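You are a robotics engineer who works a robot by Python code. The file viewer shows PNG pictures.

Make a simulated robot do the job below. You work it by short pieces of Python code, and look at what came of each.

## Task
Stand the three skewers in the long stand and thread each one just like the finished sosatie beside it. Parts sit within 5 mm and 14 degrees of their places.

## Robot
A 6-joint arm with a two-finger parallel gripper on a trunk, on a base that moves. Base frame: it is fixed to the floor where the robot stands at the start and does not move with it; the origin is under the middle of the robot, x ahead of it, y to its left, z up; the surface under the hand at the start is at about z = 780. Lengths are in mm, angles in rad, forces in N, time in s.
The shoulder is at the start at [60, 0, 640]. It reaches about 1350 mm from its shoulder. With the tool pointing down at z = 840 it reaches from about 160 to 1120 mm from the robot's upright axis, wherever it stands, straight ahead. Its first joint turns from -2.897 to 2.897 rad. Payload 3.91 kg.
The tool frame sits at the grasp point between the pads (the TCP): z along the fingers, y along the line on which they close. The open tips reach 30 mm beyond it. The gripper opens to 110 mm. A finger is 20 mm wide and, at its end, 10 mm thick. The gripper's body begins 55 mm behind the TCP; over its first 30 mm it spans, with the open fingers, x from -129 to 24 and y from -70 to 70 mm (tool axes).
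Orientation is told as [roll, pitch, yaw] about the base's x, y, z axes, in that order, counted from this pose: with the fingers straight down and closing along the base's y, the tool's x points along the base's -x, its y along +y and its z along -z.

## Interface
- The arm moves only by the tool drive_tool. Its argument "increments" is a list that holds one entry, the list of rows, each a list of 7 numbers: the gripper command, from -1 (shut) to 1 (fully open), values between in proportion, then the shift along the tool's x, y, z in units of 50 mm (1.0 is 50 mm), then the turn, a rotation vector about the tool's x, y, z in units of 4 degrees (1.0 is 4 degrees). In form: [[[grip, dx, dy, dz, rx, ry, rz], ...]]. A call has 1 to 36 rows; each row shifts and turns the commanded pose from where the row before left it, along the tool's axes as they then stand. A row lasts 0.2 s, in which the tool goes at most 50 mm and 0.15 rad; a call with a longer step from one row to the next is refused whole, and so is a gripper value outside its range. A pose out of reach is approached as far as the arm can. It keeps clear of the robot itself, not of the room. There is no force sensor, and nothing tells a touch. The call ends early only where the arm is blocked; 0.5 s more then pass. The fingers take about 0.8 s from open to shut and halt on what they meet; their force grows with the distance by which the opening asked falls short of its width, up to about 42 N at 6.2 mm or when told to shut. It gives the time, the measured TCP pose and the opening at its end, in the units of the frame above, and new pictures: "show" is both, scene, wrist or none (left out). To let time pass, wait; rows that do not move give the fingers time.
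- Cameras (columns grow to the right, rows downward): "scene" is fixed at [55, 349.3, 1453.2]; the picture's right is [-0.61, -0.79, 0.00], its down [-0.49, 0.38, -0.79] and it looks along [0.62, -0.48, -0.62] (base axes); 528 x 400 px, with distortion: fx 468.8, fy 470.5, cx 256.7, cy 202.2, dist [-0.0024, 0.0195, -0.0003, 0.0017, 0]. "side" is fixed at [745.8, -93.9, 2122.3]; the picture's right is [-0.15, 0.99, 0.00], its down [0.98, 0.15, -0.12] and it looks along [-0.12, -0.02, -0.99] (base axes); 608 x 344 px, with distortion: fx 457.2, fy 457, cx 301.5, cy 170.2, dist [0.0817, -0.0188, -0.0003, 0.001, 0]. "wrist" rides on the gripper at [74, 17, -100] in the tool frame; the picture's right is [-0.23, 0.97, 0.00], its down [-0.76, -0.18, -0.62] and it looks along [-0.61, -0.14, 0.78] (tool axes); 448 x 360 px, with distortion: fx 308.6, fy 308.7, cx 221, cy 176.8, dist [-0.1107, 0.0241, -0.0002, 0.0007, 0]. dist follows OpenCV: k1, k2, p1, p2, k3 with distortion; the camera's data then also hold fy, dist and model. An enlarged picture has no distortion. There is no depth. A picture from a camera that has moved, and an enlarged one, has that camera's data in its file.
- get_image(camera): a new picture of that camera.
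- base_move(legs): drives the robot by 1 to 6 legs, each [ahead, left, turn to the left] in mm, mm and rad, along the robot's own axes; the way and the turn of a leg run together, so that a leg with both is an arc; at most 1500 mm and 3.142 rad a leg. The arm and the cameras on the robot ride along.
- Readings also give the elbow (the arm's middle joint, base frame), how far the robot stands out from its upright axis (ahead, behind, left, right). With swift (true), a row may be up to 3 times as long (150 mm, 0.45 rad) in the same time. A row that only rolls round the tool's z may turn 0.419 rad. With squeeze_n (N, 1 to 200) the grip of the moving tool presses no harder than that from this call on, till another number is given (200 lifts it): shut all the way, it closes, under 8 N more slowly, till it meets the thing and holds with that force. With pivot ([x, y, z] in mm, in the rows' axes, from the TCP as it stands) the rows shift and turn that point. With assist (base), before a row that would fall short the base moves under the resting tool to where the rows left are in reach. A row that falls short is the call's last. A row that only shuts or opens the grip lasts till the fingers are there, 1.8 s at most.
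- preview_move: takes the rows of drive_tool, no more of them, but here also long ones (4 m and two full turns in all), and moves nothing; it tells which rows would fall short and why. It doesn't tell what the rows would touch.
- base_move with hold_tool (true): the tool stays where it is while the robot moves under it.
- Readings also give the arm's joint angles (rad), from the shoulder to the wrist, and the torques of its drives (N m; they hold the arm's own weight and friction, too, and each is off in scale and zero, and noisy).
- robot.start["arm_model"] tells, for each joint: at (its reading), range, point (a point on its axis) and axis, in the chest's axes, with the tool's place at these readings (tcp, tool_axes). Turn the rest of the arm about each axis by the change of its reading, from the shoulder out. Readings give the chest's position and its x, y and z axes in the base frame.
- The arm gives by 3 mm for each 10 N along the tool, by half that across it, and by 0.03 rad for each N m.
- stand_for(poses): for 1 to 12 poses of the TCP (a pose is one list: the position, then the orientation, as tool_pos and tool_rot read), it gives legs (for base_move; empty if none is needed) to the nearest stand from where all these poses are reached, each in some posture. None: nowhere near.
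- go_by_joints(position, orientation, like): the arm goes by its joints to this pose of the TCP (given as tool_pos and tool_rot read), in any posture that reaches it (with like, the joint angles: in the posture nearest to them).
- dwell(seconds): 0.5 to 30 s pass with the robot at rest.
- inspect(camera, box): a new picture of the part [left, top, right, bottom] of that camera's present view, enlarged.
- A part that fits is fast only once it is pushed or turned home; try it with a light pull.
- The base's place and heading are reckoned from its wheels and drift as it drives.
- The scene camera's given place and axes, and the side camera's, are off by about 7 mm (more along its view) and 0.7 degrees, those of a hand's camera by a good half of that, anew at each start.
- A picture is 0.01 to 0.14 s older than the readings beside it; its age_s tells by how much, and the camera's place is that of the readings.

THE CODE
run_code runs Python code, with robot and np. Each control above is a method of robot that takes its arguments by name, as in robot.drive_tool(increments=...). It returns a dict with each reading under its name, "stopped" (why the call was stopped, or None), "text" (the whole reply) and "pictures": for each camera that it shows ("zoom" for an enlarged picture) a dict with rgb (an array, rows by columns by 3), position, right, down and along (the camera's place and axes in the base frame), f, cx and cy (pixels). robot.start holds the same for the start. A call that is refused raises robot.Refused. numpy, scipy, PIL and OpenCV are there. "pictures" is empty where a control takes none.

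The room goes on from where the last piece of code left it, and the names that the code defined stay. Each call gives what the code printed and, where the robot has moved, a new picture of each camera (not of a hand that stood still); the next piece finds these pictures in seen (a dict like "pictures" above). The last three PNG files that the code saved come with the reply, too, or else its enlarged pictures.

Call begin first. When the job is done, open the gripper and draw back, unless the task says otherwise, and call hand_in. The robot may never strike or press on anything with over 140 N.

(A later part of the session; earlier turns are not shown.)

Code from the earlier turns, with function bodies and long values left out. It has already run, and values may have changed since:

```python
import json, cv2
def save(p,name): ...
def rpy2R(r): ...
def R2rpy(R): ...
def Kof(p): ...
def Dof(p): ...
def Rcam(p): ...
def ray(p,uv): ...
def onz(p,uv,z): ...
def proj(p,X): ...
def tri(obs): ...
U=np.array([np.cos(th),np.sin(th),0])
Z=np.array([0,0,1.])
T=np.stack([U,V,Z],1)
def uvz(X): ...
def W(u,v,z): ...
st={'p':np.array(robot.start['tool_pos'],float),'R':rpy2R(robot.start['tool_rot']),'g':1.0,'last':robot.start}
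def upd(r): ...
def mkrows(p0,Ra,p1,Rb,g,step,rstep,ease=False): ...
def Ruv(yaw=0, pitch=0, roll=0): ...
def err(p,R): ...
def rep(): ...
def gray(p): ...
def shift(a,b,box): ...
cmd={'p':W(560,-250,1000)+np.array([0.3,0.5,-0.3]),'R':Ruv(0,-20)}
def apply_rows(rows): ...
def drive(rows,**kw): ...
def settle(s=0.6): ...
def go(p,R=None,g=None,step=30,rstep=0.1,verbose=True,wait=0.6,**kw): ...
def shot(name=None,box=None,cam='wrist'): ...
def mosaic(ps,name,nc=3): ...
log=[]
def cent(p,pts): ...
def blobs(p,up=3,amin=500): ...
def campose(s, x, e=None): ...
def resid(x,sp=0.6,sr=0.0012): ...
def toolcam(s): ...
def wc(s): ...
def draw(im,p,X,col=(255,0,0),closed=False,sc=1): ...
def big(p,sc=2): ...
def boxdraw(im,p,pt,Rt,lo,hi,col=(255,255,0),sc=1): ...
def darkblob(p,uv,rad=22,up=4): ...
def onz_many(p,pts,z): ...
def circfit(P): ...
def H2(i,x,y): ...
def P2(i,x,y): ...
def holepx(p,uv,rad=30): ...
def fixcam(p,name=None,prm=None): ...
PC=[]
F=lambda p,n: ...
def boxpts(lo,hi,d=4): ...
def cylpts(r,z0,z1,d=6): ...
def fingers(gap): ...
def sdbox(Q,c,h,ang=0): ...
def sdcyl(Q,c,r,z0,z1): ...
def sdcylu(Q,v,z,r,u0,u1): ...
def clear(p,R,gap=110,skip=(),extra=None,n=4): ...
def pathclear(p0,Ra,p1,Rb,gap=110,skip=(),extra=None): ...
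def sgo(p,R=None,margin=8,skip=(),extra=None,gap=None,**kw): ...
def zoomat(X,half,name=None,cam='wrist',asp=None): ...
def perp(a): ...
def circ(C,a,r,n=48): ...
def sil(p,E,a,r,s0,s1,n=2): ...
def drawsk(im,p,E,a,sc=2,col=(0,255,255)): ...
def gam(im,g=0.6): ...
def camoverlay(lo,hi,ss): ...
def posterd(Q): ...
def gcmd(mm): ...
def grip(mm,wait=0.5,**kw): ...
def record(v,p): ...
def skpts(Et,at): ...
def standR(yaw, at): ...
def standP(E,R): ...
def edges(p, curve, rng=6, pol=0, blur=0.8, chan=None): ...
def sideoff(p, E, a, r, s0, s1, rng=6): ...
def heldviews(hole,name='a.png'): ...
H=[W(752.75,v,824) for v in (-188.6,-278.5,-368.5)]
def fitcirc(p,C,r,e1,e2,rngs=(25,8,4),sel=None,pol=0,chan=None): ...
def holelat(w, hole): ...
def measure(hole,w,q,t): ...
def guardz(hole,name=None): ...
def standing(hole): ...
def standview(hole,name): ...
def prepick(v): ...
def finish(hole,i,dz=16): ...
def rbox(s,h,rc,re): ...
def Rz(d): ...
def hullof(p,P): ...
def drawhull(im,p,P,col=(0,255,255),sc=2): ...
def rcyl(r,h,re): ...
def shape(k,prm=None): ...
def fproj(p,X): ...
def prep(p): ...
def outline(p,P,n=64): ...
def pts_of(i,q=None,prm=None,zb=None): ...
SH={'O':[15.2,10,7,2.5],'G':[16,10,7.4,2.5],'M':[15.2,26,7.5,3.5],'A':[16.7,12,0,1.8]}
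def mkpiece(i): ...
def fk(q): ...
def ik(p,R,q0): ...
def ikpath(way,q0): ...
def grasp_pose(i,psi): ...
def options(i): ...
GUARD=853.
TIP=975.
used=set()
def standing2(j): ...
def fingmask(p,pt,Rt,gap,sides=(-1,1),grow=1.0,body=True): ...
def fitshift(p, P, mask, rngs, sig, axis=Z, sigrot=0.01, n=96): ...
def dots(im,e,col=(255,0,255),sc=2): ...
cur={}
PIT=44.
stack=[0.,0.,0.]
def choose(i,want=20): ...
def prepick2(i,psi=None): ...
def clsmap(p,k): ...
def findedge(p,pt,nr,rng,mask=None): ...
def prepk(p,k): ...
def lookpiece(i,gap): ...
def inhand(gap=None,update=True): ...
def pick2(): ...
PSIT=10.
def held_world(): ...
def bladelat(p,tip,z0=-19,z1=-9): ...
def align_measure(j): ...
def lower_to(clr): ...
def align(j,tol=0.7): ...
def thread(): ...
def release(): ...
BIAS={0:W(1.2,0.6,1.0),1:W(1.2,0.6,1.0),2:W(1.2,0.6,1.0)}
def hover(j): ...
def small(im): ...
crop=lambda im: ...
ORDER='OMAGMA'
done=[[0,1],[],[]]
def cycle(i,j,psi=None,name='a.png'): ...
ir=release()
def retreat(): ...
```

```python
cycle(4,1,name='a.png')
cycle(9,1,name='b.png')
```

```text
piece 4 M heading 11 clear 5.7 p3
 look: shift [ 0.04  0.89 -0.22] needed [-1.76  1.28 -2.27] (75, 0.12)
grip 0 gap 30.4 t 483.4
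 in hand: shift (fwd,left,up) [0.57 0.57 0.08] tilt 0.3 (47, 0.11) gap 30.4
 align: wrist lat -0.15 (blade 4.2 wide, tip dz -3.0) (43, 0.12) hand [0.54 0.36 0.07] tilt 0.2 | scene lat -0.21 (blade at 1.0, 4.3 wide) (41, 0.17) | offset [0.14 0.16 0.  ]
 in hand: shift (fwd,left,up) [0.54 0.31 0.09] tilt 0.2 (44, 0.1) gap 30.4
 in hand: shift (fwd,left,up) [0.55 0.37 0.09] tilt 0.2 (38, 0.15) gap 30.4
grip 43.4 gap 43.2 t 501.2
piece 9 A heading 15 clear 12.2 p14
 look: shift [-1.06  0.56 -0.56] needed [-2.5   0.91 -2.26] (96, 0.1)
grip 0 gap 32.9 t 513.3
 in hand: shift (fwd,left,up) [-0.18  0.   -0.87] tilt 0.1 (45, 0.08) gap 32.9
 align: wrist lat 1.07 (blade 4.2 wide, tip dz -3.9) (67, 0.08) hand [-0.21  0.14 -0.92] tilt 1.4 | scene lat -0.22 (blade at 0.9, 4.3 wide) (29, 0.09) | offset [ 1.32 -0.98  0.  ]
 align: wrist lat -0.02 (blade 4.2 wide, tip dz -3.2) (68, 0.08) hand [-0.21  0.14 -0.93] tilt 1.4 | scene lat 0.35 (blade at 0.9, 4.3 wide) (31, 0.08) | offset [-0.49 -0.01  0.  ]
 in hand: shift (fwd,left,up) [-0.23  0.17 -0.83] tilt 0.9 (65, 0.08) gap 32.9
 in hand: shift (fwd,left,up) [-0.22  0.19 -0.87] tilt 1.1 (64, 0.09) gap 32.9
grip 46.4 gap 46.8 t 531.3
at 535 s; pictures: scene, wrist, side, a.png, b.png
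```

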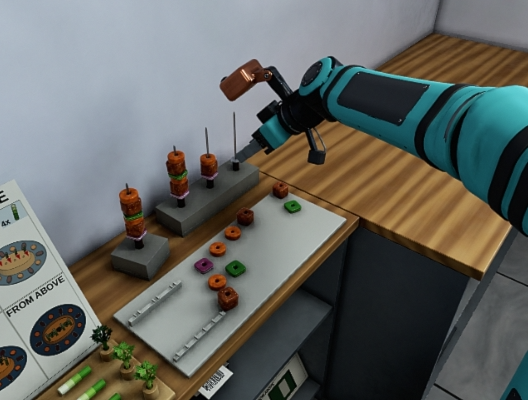

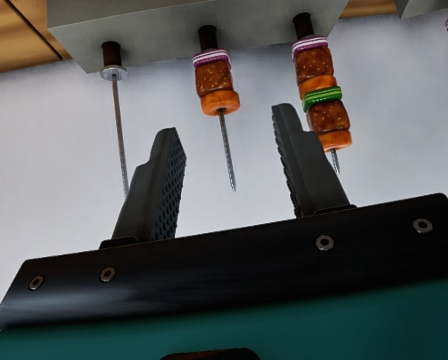

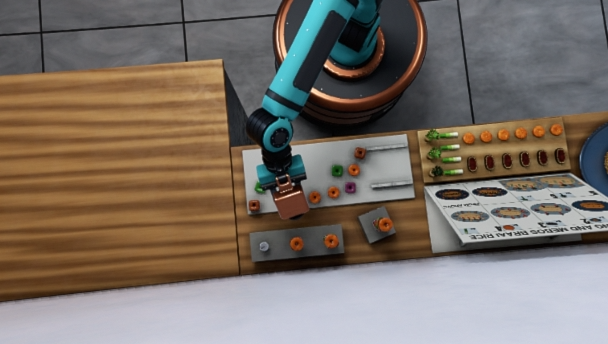

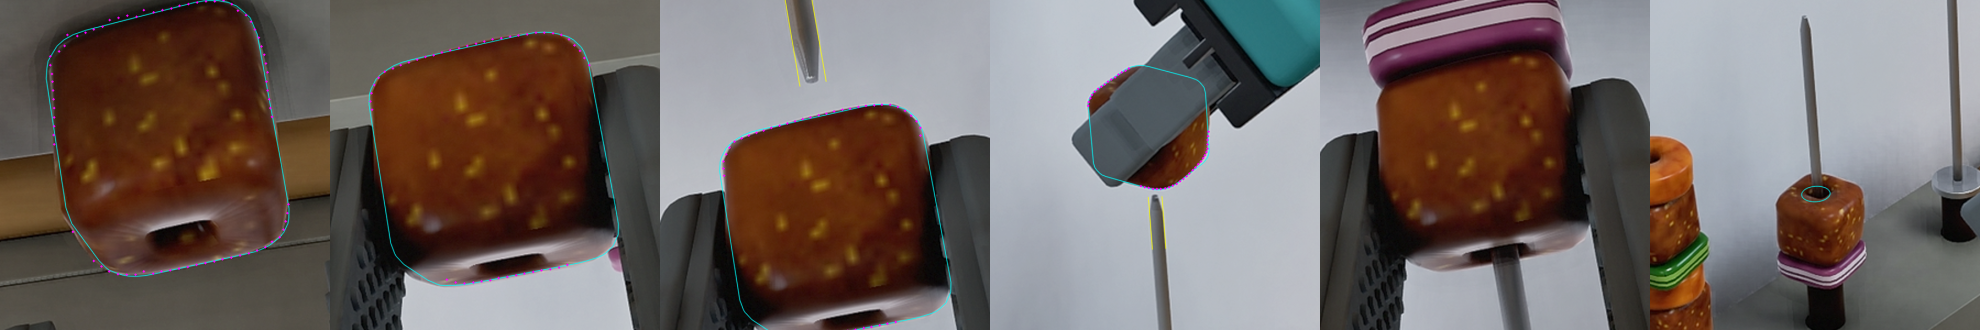

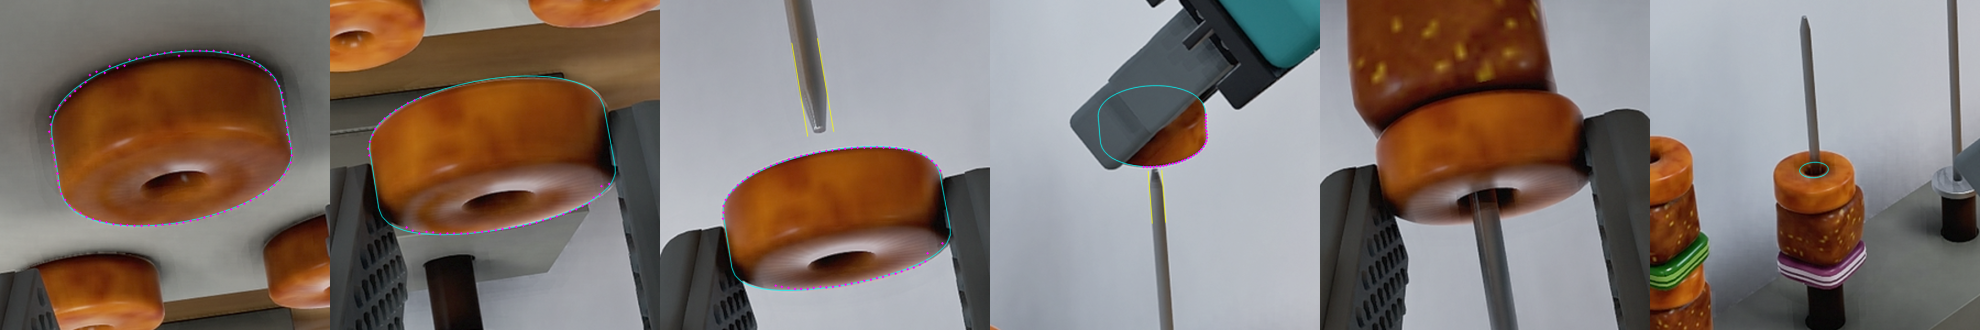

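```python
L=log[-40:]; dp=np.mean([l[2] for l in L],0); dr=np.mean([l[3] for l in L],0); print(uvz(dp),uvz(dr),np.std([l[2] for l in L],0))
cmd['p']=cmd['p']+dp
BIAS={0:W(1.2,0.6,1.0)-dp,1:W(2.2,0.0,2.8)-dp,2:W(2.2,0,2.8)-dp}; log=[]
cycle(14,1,name='a.png')
cycle(5,1,name='b.png')
```

```text
[ 2.02 -0.    2.8 ] [-0.03 -0.19 -0.18] [0.81 0.84 0.99]
piece 14 G heading 82 clear 13.9 p16
 look: shift [-1.51 -0.53  0.52] needed [-2.53 -0.43  1.06] (91, 0.16)
grip 0 gap 31.4 t 545.2
 in hand: shift (fwd,left,up) [-0.33  0.46  0.12] tilt -0.4 (69, 0.12) gap 31.4
 align: wrist lat -1.79 (blade 4.2 wide, tip dz 0.7) (60, 0.12) hand [-0.13  0.42 -0.25] tilt 0.6 | scene lat -0.88 (blade at 0.8, 4.4 wide) (38, 0.17) | offset [-0.55  1.75  0.  ]
 align: wrist lat 0.41 (blade 4.1 wide, tip dz 1.0) (59, 0.1) hand [-0.15  0.41 -0.24] tilt 0.6 | scene lat 0.18 (blade at 0.8, 4.3 wide) (38, 0.17) | offset [ 0.16 -0.4   0.  ]
 in hand: shift (fwd,left,up) [-0.11  0.42 -0.22] tilt 0.5 (63, 0.11) gap 31.4
 in hand: shift (fwd,left,up) [-0.09  0.43 -0.32] tilt 0.8 (59, 0.12) gap 31.4
grip 45 gap 44.4 t 564.4
piece 5 M heading 7 clear 5.0 p10
 look: shift [-0.32  0.5   0.78] needed [-1.47 -0.03 -0.72] (70, 0.31)
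grip 0 gap 30.4 t 576.4
 in hand: shift (fwd,left,up) [ 0.56 -0.6   0.44] tilt 1.0 (40, 0.13) gap 30.4
 align: wrist lat 0.73 (blade 4.1 wide, tip dz -0.1) (44, 0.11) hand [ 0.7  -0.72  0.36] tilt 1.2 | scene lat -0.24 (blade at 0.9, 4.4 wide) (39, 0.09) | offset [ 1.02 -0.66  0.  ]
 align: wrist lat 0.75 (blade 4.1 wide, tip dz -0.5) (44, 0.1) hand [ 0.69 -0.7   0.36] tilt 1.1 | scene lat -0.17 (blade at 0.9, 4.3 wide) (39, 0.16) | offset [ 0.95 -0.69  0.  ]
 align: wrist lat -0.10 (blade 4.2 wide, tip dz -0.2) (44, 0.11) hand [ 0.7  -0.71  0.36] tilt 1.2 | scene lat -0.48 (blade at 0.9, 4.4 wide) (39, 0.16) | offset [0.54 0.14 0.  ]
 in hand: shift (fwd,left,up) [ 0.7  -0.71  0.37] tilt 1.1 (44, 0.1) gap 30.4
 in hand: shift (fwd,left,up) [ 0.68 -0.7   0.38] tilt 1.0 (40, 0.14) gap 30.4
grip 43.4 gap 43.8 t 593.9
at 598 s; pictures: scene, wrist, side, a.png, b.png
```

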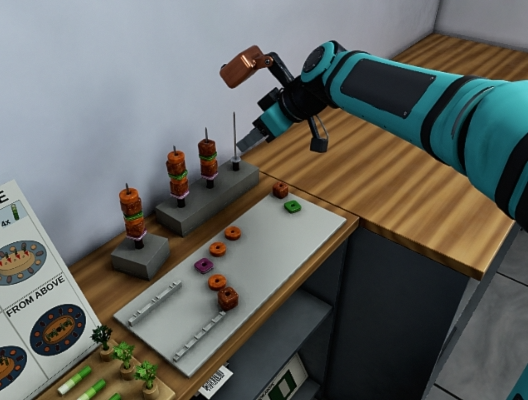

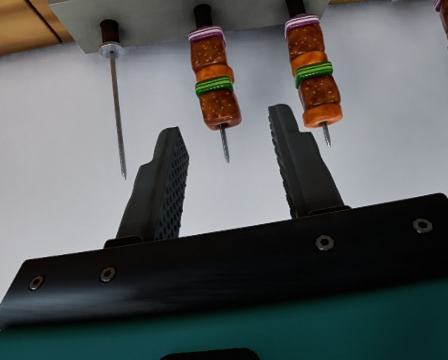

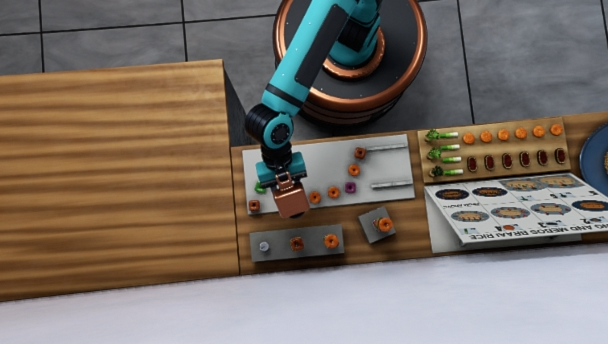

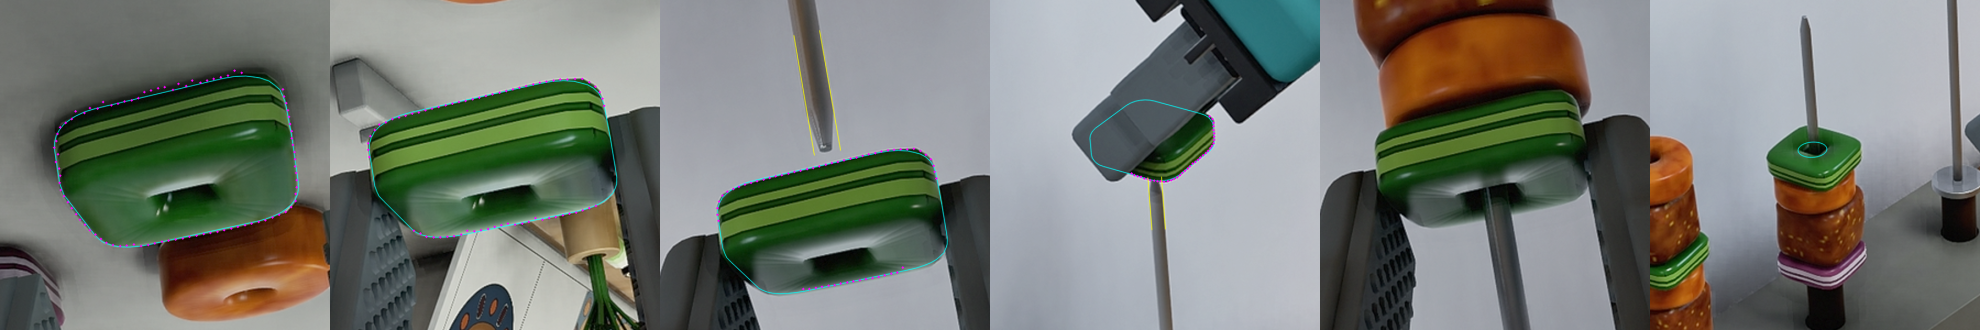

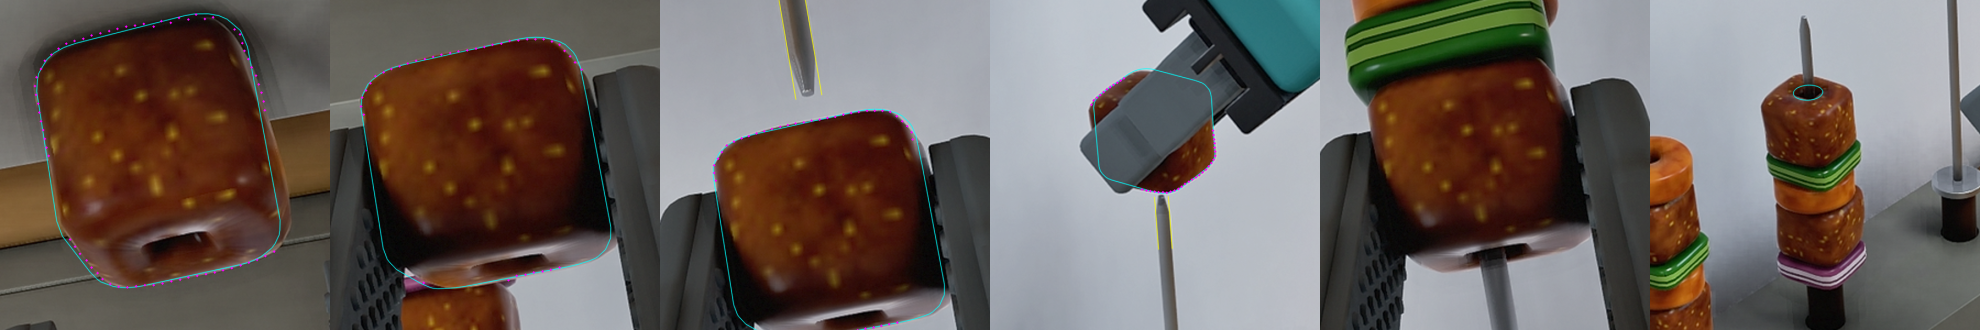

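```python
cycle(10,1,name='a.png')
cycle(16,2,name='b.png')
```

```text
piece 10 A heading 15 clear 8.6 p11
 look: shift [ 0.21  0.63 -0.65] needed [-0.4   1.33 -1.01] (59, 0.18)
grip 0 gap 32.8 t 606.0
 in hand: shift (fwd,left,up) [ 0.24 -0.07  0.55] tilt -0.1 (60, 0.05) gap 32.8
 align: wrist lat 0.09 (blade 4.2 wide, tip dz -0.2) (63, 0.07) hand [ 0.4  -0.12  0.34] tilt 0.8 | scene lat -0.10 (blade at 0.7, 4.4 wide) (36, 0.07) | offset [ 0.22 -0.08  0.  ]
 in hand: shift (fwd,left,up) [ 0.4  -0.1   0.39] tilt 0.5 (64, 0.08) gap 32.8
 in hand: shift (fwd,left,up) [ 0.42 -0.09  0.4 ] tilt 0.4 (61, 0.07) gap 32.8
grip 46.4 gap 46.7 t 621.0
piece 16 O heading 83 clear 5.8 p15
 look: shift [-0.39 -0.83  0.57] needed [-0.51 -1.09  0.86] (79, 0.12)
grip 0 gap 30.4 t 637.3
 in hand: shift (fwd,left,up) [-0.04 -0.13 -0.39] tilt -0.4 (67, 0.04) gap 30.4
 align: wrist lat 0.78 (blade 4.1 wide, tip dz 1.2) (64, 0.04) hand [ 0.   -0.09 -0.57] tilt 0.3 | scene lat 0.19 (blade at 0.2, 4.3 wide) (35, 0.08) | offset [ 0.43 -0.76  0.  ]
 align: wrist lat 0.77 (blade 4.1 wide, tip dz 1.1) (65, 0.04) hand [ 0.01 -0.09 -0.57] tilt 0.3 | scene lat 0.17 (blade at 0.2, 4.3 wide) (35, 0.09) | offset [ 0.43 -0.74  0.  ]
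 align: wrist lat -0.25 (blade 4.1 wide, tip dz 0.4) (64, 0.04) hand [-0.02 -0.08 -0.56] tilt 0.3 | scene lat -0.77 (blade at 0.2, 4.3 wide) (36, 0.08) | offset [0.78 0.29 0.  ]
 in hand: shift (fwd,left,up) [-0.02 -0.09 -0.5 ] tilt -0.0 (66, 0.04) gap 30.4
 in hand: shift (fwd,left,up) [-0.03 -0.1  -0.51] tilt 0.1 (64, 0.04) gap 30.4
grip 43.4 gap 43.6 t 659.6
at 664 s; pictures: scene, wrist, side, a.png, b.png
```

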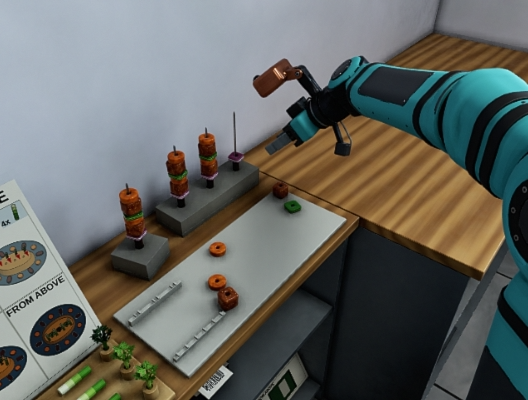

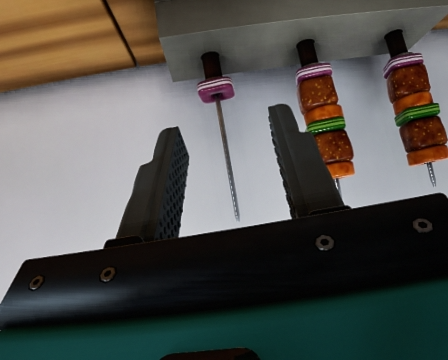

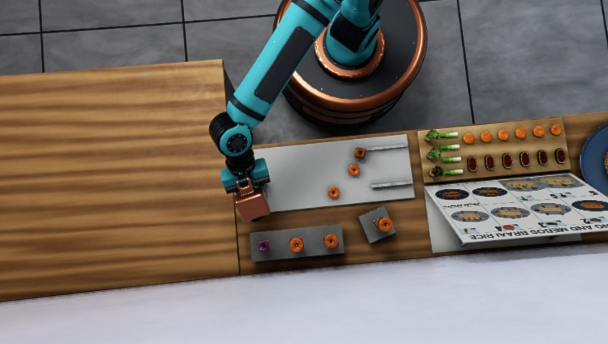

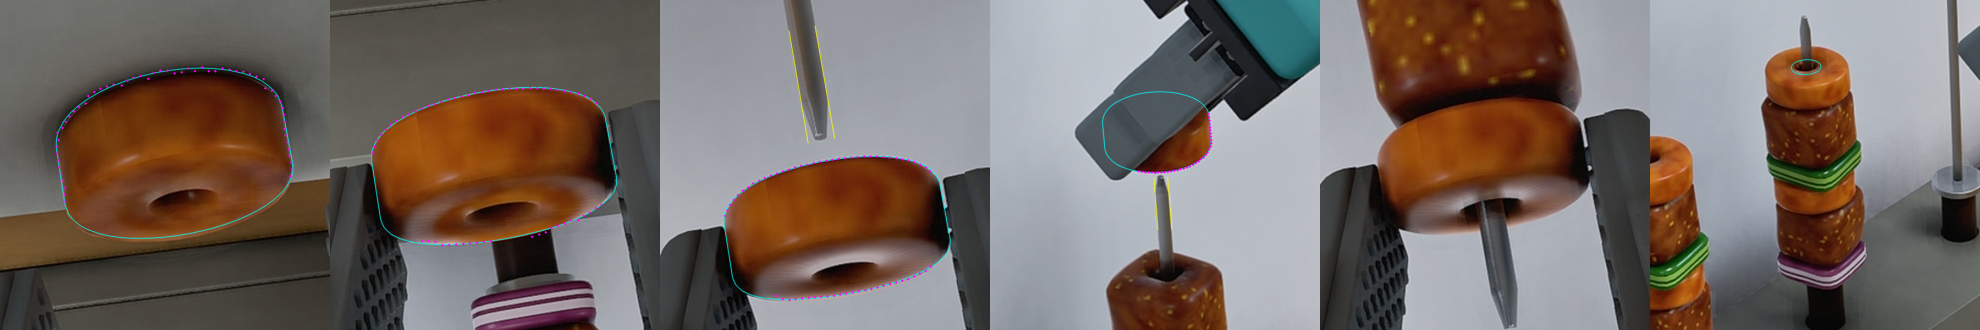

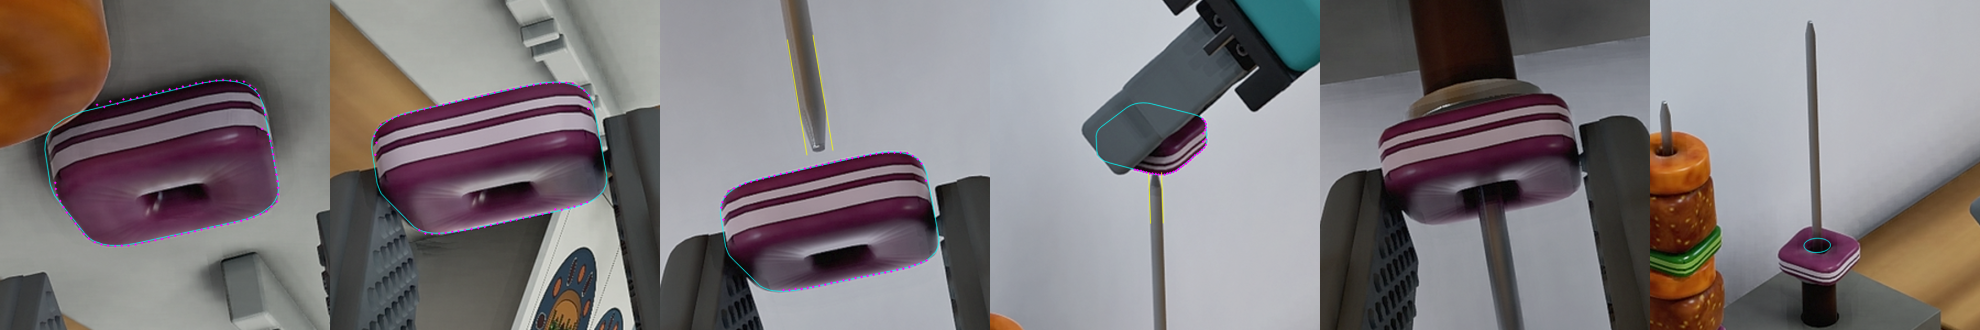

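```python
cycle(3,2,name='a.png')
cycle(11,2,name='b.png')
```

```text
piece 3 M heading -3 clear 17.5 p2
 look: shift [-0.45  0.39  0.83] needed [0.19 1.17 0.47] (56, 0.16)
grip 0 gap 30.6 t 671.8
 in hand: shift (fwd,left,up) [-0.41 -0.47 -0.86] tilt 0.3 (37, 0.08) gap 30.6
 align: wrist lat 2.63 (blade 4.1 wide, tip dz -0.5) (46, 0.08) hand [-0.46 -0.52 -0.83] tilt 0.4 | scene lat 1.71 (blade at 0.2, 4.4 wide) (34, 0.11) | offset [ 0.07 -2.63  0.  ]
 align: wrist lat -0.22 (blade 4.1 wide, tip dz -0.5) (47, 0.08) hand [-0.47 -0.52 -0.84] tilt 0.5 | scene lat -0.19 (blade at 0.2, 4.4 wide) (32, 0.11) | offset [0.05 0.22 0.  ]
 in hand: shift (fwd,left,up) [-0.46 -0.51 -0.83] tilt 0.5 (50, 0.08) gap 30.6
 in hand: shift (fwd,left,up) [-0.48 -0.51 -0.84] tilt 0.5 (44, 0.08) gap 30.6
grip 43.4 gap 43.6 t 690.7
piece 11 A heading 15 clear 32.2 p15
 look: shift [-0.4   0.31  0.27] needed [ 0.44 -0.18 -0.93] (61, 0.22)
grip 0 gap 32.5 t 706.1
 in hand: shift (fwd,left,up) [0.28 0.15 0.17] tilt 1.3 (49, 0.07) gap 32.5
 align: wrist lat 0.24 (blade 4.1 wide, tip dz -1.7) (66, 0.05) hand [-0.    0.65  0.18] tilt 1.2 | scene lat 0.64 (blade at 0.1, 4.4 wide) (34, 0.05) | offset [-0.6  -0.28  0.  ]
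 in hand: shift (fwd,left,up) [0.02 0.7  0.23] tilt 0.9 (65, 0.08) gap 32.5
 in hand: shift (fwd,left,up) [-0.03  0.67  0.23] tilt 1.0 (63, 0.08) gap 32.5
grip 46.4 gap 46.9 t 724.1
at 728 s; pictures: scene, wrist, side, a.png, b.png
```

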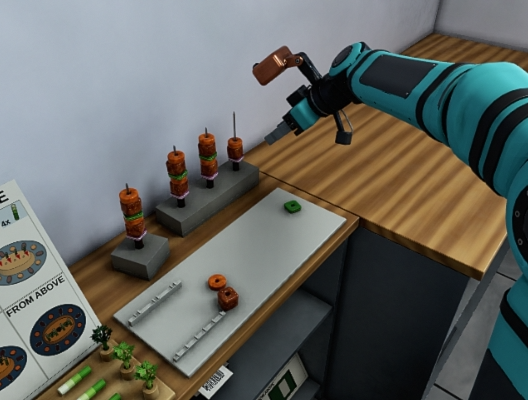

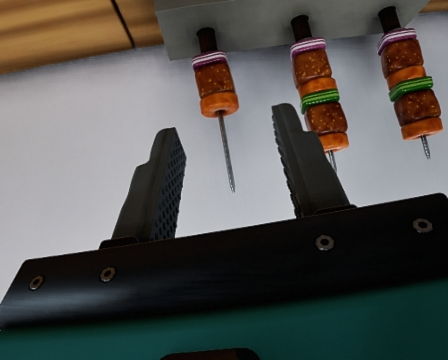

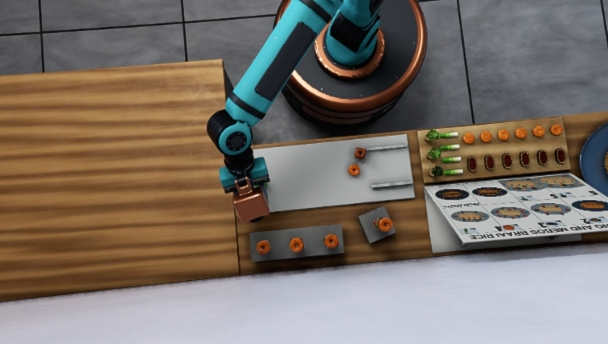

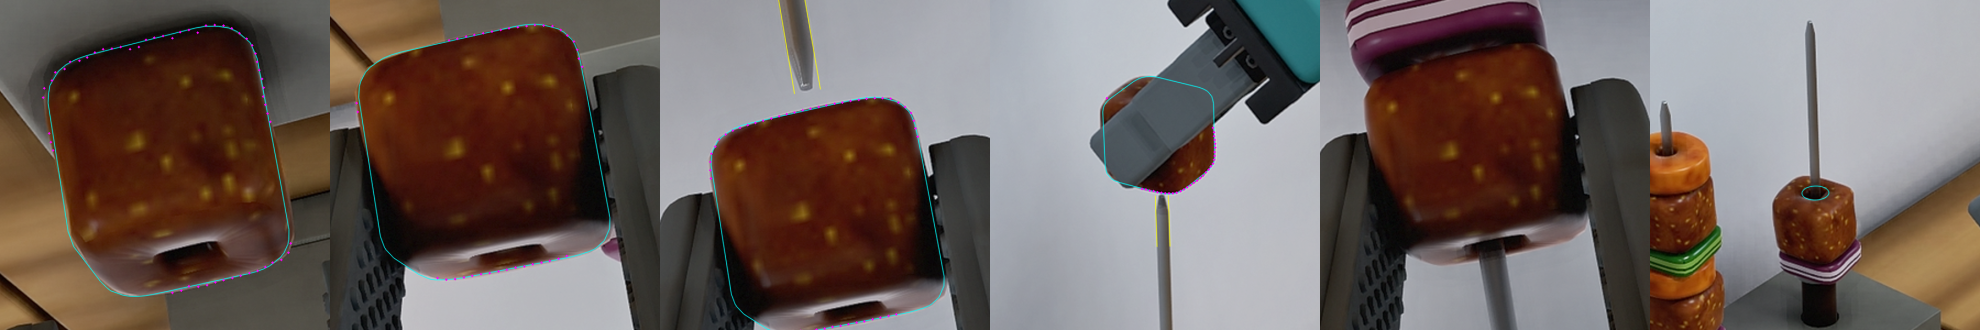

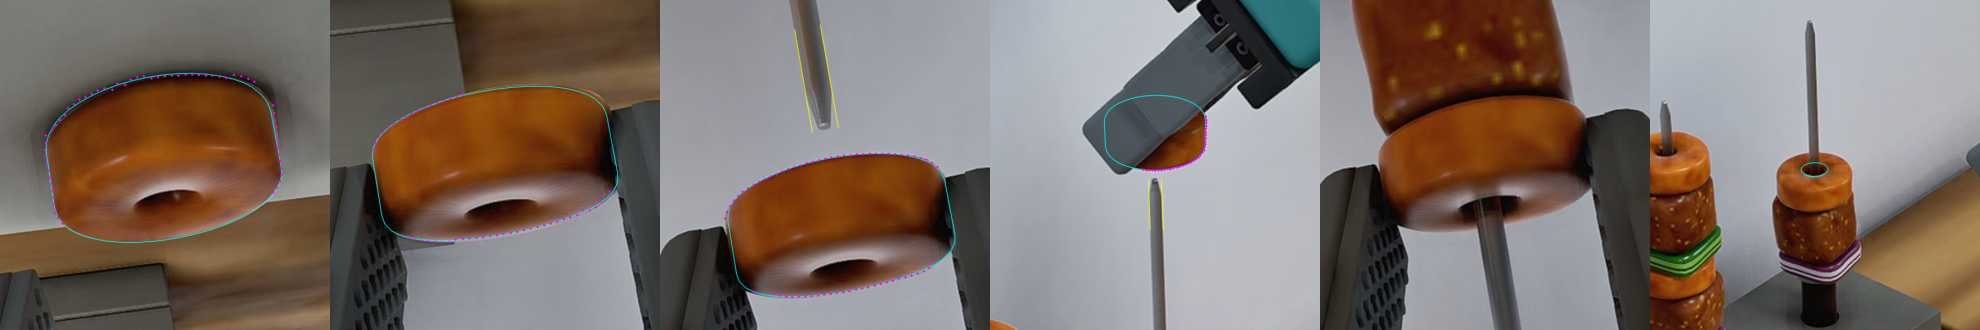

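```python
cycle(2,2,name='a.png')
cycle(17,2,name='b.png')
```

```text
piece 2 G heading 68 clear 96.0 stand
 look: shift [-0.55 -1.3   0.42] needed [-0.75 -2.08 -0.12] (93, 0.2)
grip 0 gap 31.6 t 737.3
 in hand: shift (fwd,left,up) [-0.02 -0.07  0.3 ] tilt 0.3 (71, 0.08) gap 31.6
 align: wrist lat -0.41 (blade 4.1 wide, tip dz -0.9) (63, 0.09) hand [-0.01 -0.15  0.04] tilt 1.1 | scene lat -1.10 (blade at 0.1, 4.4 wide) (35, 0.09) | offset [1.04 0.49 0.  ]
 align: wrist lat 0.46 (blade 4.1 wide, tip dz -0.5) (63, 0.08) hand [-0.01 -0.14  0.04] tilt 1.1 | scene lat -0.03 (blade at 0.1, 4.4 wide) (35, 0.1) | offset [ 0.43 -0.43  0.  ]
 in hand: shift (fwd,left,up) [-0.02 -0.14  0.12] tilt 0.7 (64, 0.08) gap 31.6
 in hand: shift (fwd,left,up) [-0.01 -0.13  0.1 ] tilt 0.9 (62, 0.11) gap 31.6
grip 45 gap 44.5 t 756.5
piece 17 M heading 73 clear 4.5 p15
 look: shift [0.16 0.46 0.42] needed [ 0.7   0.06 -0.11] (96, 0.28)
grip 0 gap 30.5 t 770.7
 in hand: shift (fwd,left,up) [ 0.24  0.86 -0.5 ] tilt -0.2 (45, 0.16) gap 30.5
 align: wrist lat -1.04 (blade 4.1 wide, tip dz 0.4) (45, 0.13) hand [ 0.39  0.26 -0.7 ] tilt 0.5 | scene lat 0.82 (blade at 0.1, 4.3 wide) (33, 0.2) | offset [-1.91  0.91  0.  ]
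 align: wrist lat 0.60 (blade 4.1 wide, tip dz 0.3) (44, 0.13) hand [ 0.39  0.27 -0.69] tilt 0.4 | scene lat 0.33 (blade at 0.1, 4.4 wide) (33, 0.18) | offset [ 0.09 -0.59  0.  ]
 in hand: shift (fwd,left,up) [ 0.4   0.28 -0.7 ] tilt 0.5 (50, 0.14) gap 30.5
 in hand: shift (fwd,left,up) [ 0.39  0.28 -0.68] tilt 0.4 (43, 0.14) gap 30.5
grip 43.4 gap 43.3 t 790.5
at 794 s; pictures: scene, wrist, side, a.png, b.png
```

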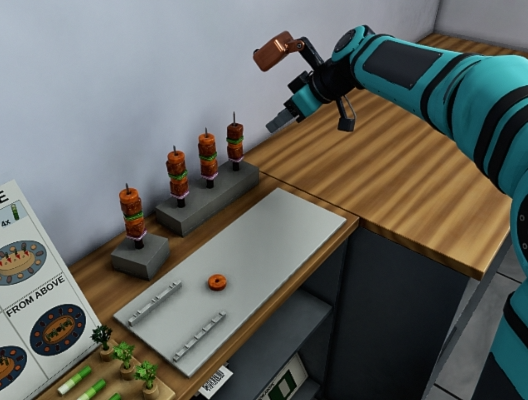

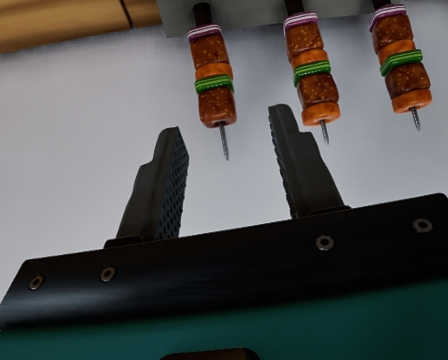

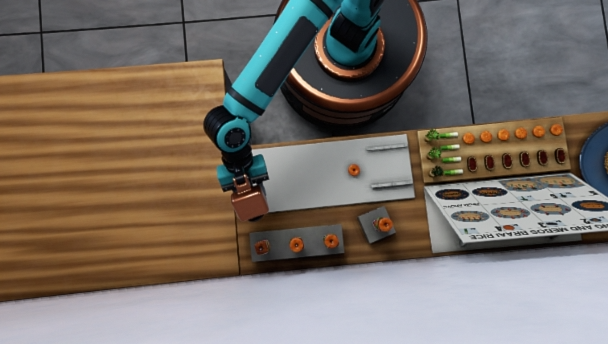

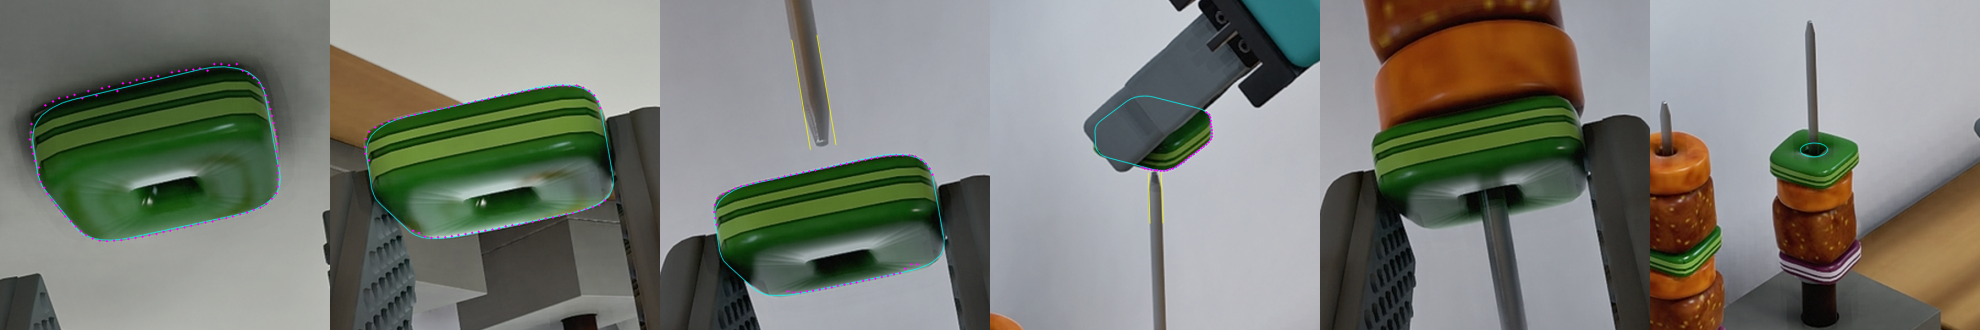

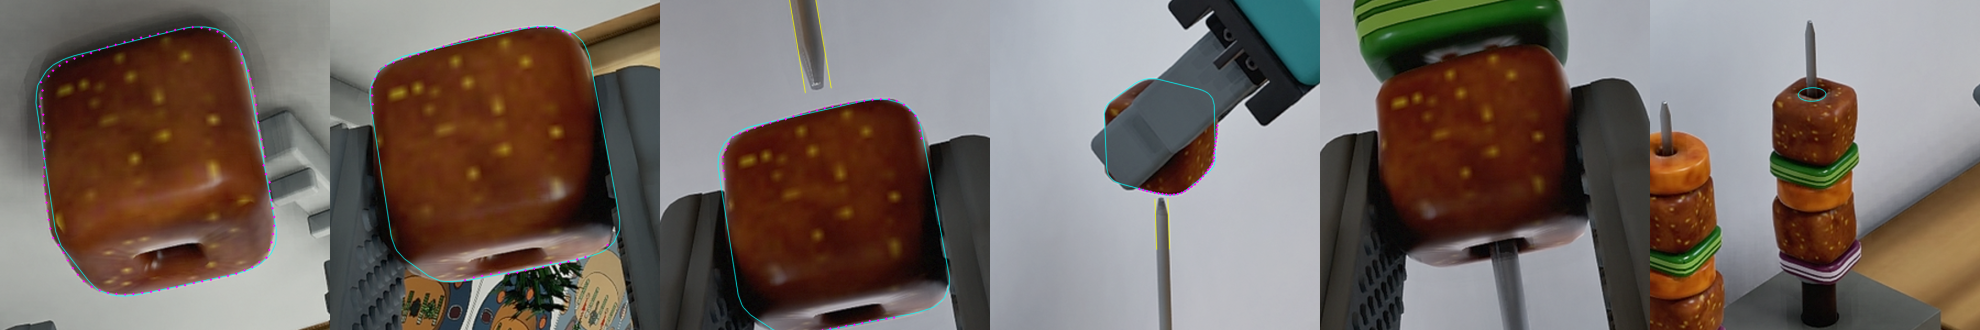

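```python
cycle(15,2,psi=30,name='a.png')
sgo(W(560,-260,960),Ruv(15,50),rstep=0.08)
sgo(W(600,-200,935),Ruv(12,62),rstep=0.08)
grip(110)
ims=[]
for c in [H[2],H[1],H[0],W(724.6,-48.4,824)][::-1]:
    cu=uvz(c)
    sgo(W(min(cu[0]-130,622),cu[1]-22,935),Ruv(12,60),verbose=False)
    w=zoomat(np.r_[c[:2],900],118); im=gam(big(w),0.8)
    for z in (GUARD,GUARD+99,TIP): draw(im,w,circ(np.r_[c[:2],z],Z,1.5 if z==TIP else 17),(0,255,255),sc=2)
    ims.append(im[::-1,::-1][:,210:690])
mosaic(ims,'b.png',4)
```

```text
look: shift [0.75 0.08 0.17] needed [ 1.46 -0.07 -0.42] (96, 0.08)
grip 0 gap 32.7 t 804.7
 in hand: shift (fwd,left,up) [ 0.05 -0.32  0.08] tilt -0.6 (57, 0.03) gap 32.7
 align: wrist lat 0.51 (blade 4.0 wide, tip dz -0.1) (66, 0.05) hand [ 0.35 -0.26 -0.15] tilt 0.5 | scene lat 1.65 (blade at 0.1, 4.3 wide) (37, 0.01) | offset [-1.65 -0.62  0.  ]
 align: wrist lat -0.90 (blade 4.1 wide, tip dz -0.0) (66, 0.05) hand [ 0.35 -0.26 -0.15] tilt 0.5 | scene lat -1.37 (blade at 0.1, 4.4 wide) (35, 0.01) | offset [0.97 0.97 0.  ]
 align: wrist lat -0.01 (blade 4.1 wide, tip dz -0.6) (66, 0.05) hand [ 0.34 -0.26 -0.15] tilt 0.5 | scene lat -0.26 (blade at 0.1, 4.3 wide) (35, 0.01) | offset [0.32 0.03 0.  ]
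 in hand: shift (fwd,left,up) [ 0.37 -0.26 -0.12] tilt 0.3 (68, 0.05) gap 32.7
 in hand: shift (fwd,left,up) [ 0.37 -0.25 -0.11] tilt 0.2 (63, 0.08) gap 32.7
grip 46.4 gap 46.5 t 824.5
clear (97.9, 'fing', 'st2', np.float64(0.08)) t 830.6 cmd [ 560. -260.  960.] err [0.3 2.3 2.1] [ 0.09 -0.35  0.16] gap 46.5
clear (100.1, 'fing', 'st0', np.float64(1.0)) t 832.4 cmd [ 600. -200.  935.] err [-1.08  0.89  1.3 ] [-0.22  0.02 -0.05] gap 46.5
grip 110 gap 109.9 t 833.7
at 843 s; pictures: scene, wrist, side, a.png, b.png
```

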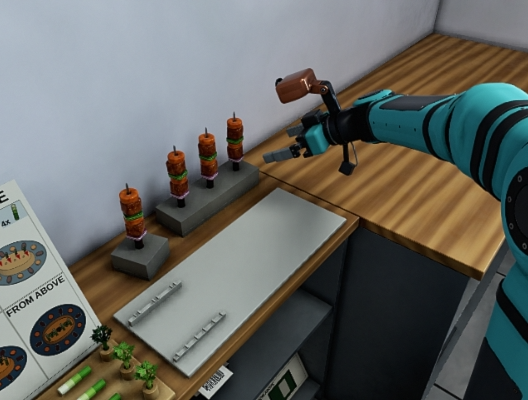

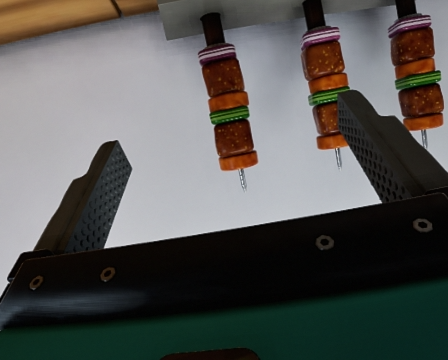

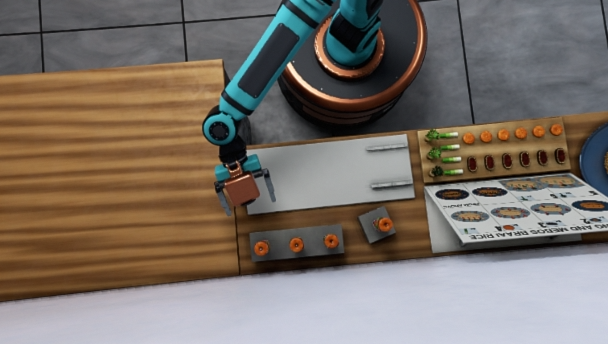

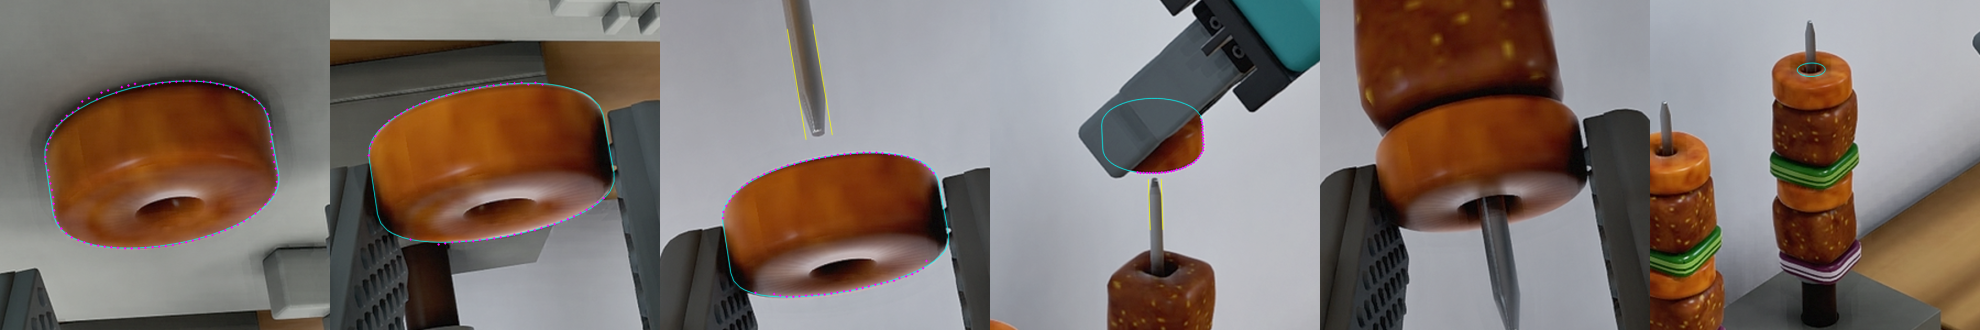

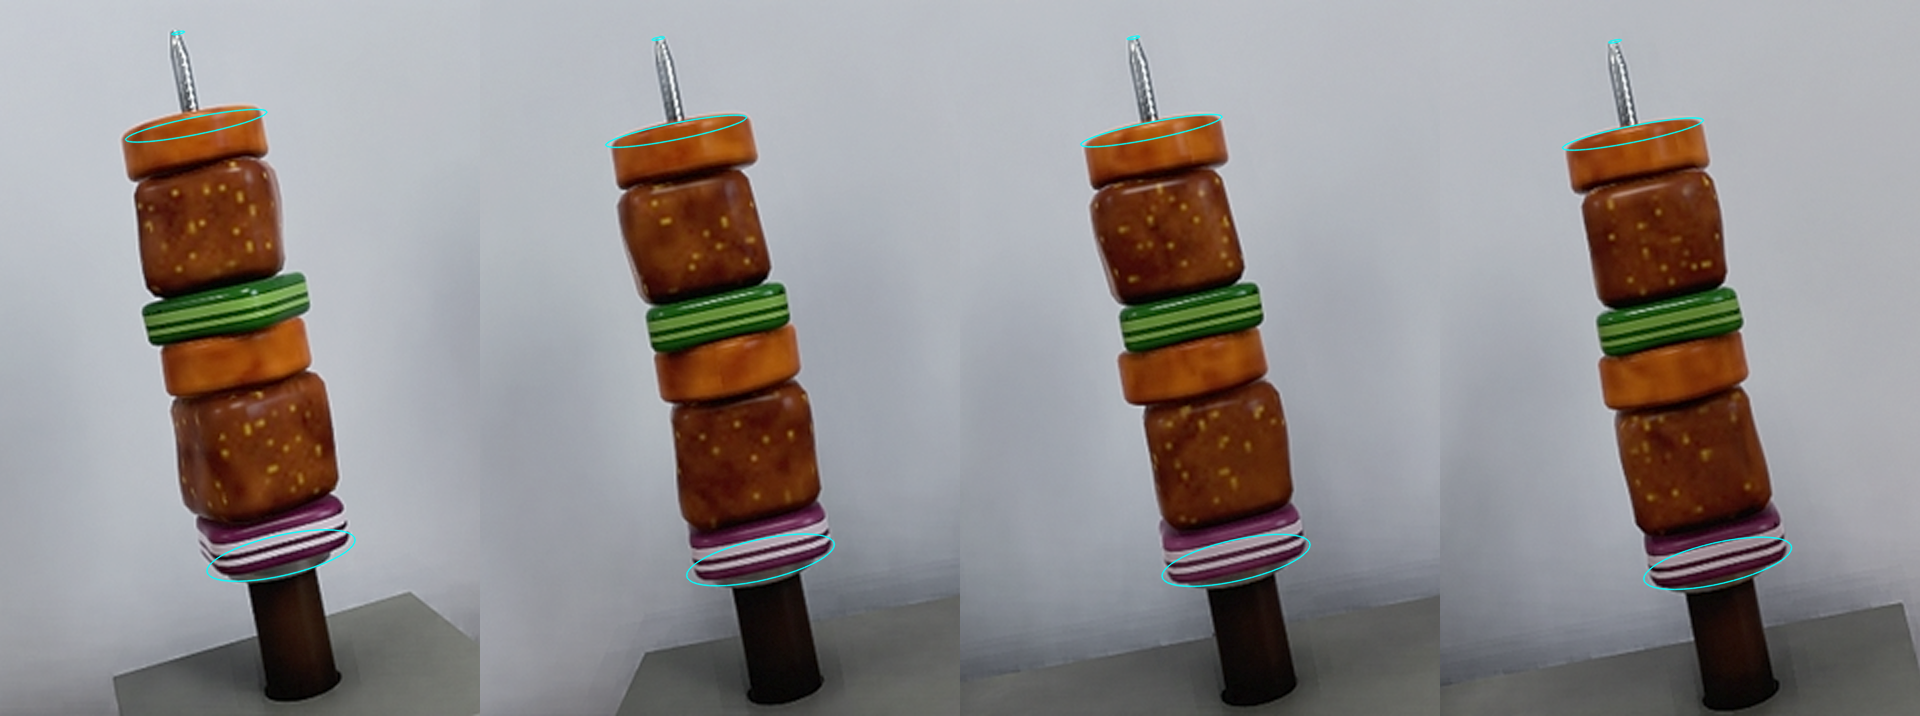

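```python
sgo(W(520,-480,1010),Ruv(15,25),rstep=0.08)
settle(3)
cs_=[W(724.6,-48.4,824)]+H; ims=[]; im2=[]
for c in cs_:
    q=zoomat(np.r_[c[:2],900],52,cam='scene'); t=zoomat(np.r_[c[:2],900],50,cam='side')
    im=gam(big(q),0.8); z=GUARD; out=[]
    for k in ORDER:
        h=SH[k][1]; prepk(q,k); best=None
        for a in ([0] if k=='A' else range(-45,45,3)):
            P=np.r_[c[:2],z+h/2]+shape(k)@(T@Rz(a)).T
            if k in 'OG':
                m=np.zeros(q['rgb'].shape[:2],np.uint8); cv2.fillConvexPoly(m,np.round(cv2.convexHull(fproj(q,np.r_[c[:2],z+h+14]+shape('A',[16.5,27,0,2])).astype(np.float32))).astype(np.int32),1)
                y,Pn,e,ql=fitshift(q,P,m,(8,5),np.array([1.5,1.5,1.5])); pt,nr,*_=outline(q,Pn,96)
                cost=np.mean([np.min(np.abs(cv2.pointPolygonTest(hullof(q,Pn),tuple(map(float,b)),True))) for b in e]) if len(e)>20 else 9
                if best is None or cost<best[0]: best=(cost,a,Pn,y)
        if best: drawhull(im,q,best[2]); out.append((k,best[1],uvz(best[3][:3]).round(1).tolist()))
        z+=h
    print(out); ims.append(im[:,300:760]); im2.append(big(t)[146:546,378:838])
mosaic(ims,'a.png',4); mosaic(im2,'b.png',4)
```

```text
clear (92.3, 'fing', 'st2', np.float64(0.0)) t 845.5 cmd [ 520. -480. 1010.] err [-1.79 -0.64  0.4 ] [-0.1  -0.24 -0.14] gap 109.9
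[('O', 18, [0.4, 0.3, 0.2]), ('G', -24, [-0.5, -0.5, -0.1])]
[('O', 9, [0.3, 0.1, 0.3]), ('G', 9, [-0.1, -1.1, 1.1])]
[('O', 9, [-0.3, -0.0, -0.3]), ('G', 12, [0.1, -0.8, 1.3])]
[('O', 0, [-1.2, -0.7, -0.3]), ('G', 3, [0.2, -0.3, 0.8])]
at 849 s; pictures: scene, wrist, side, a.png, b.png
```

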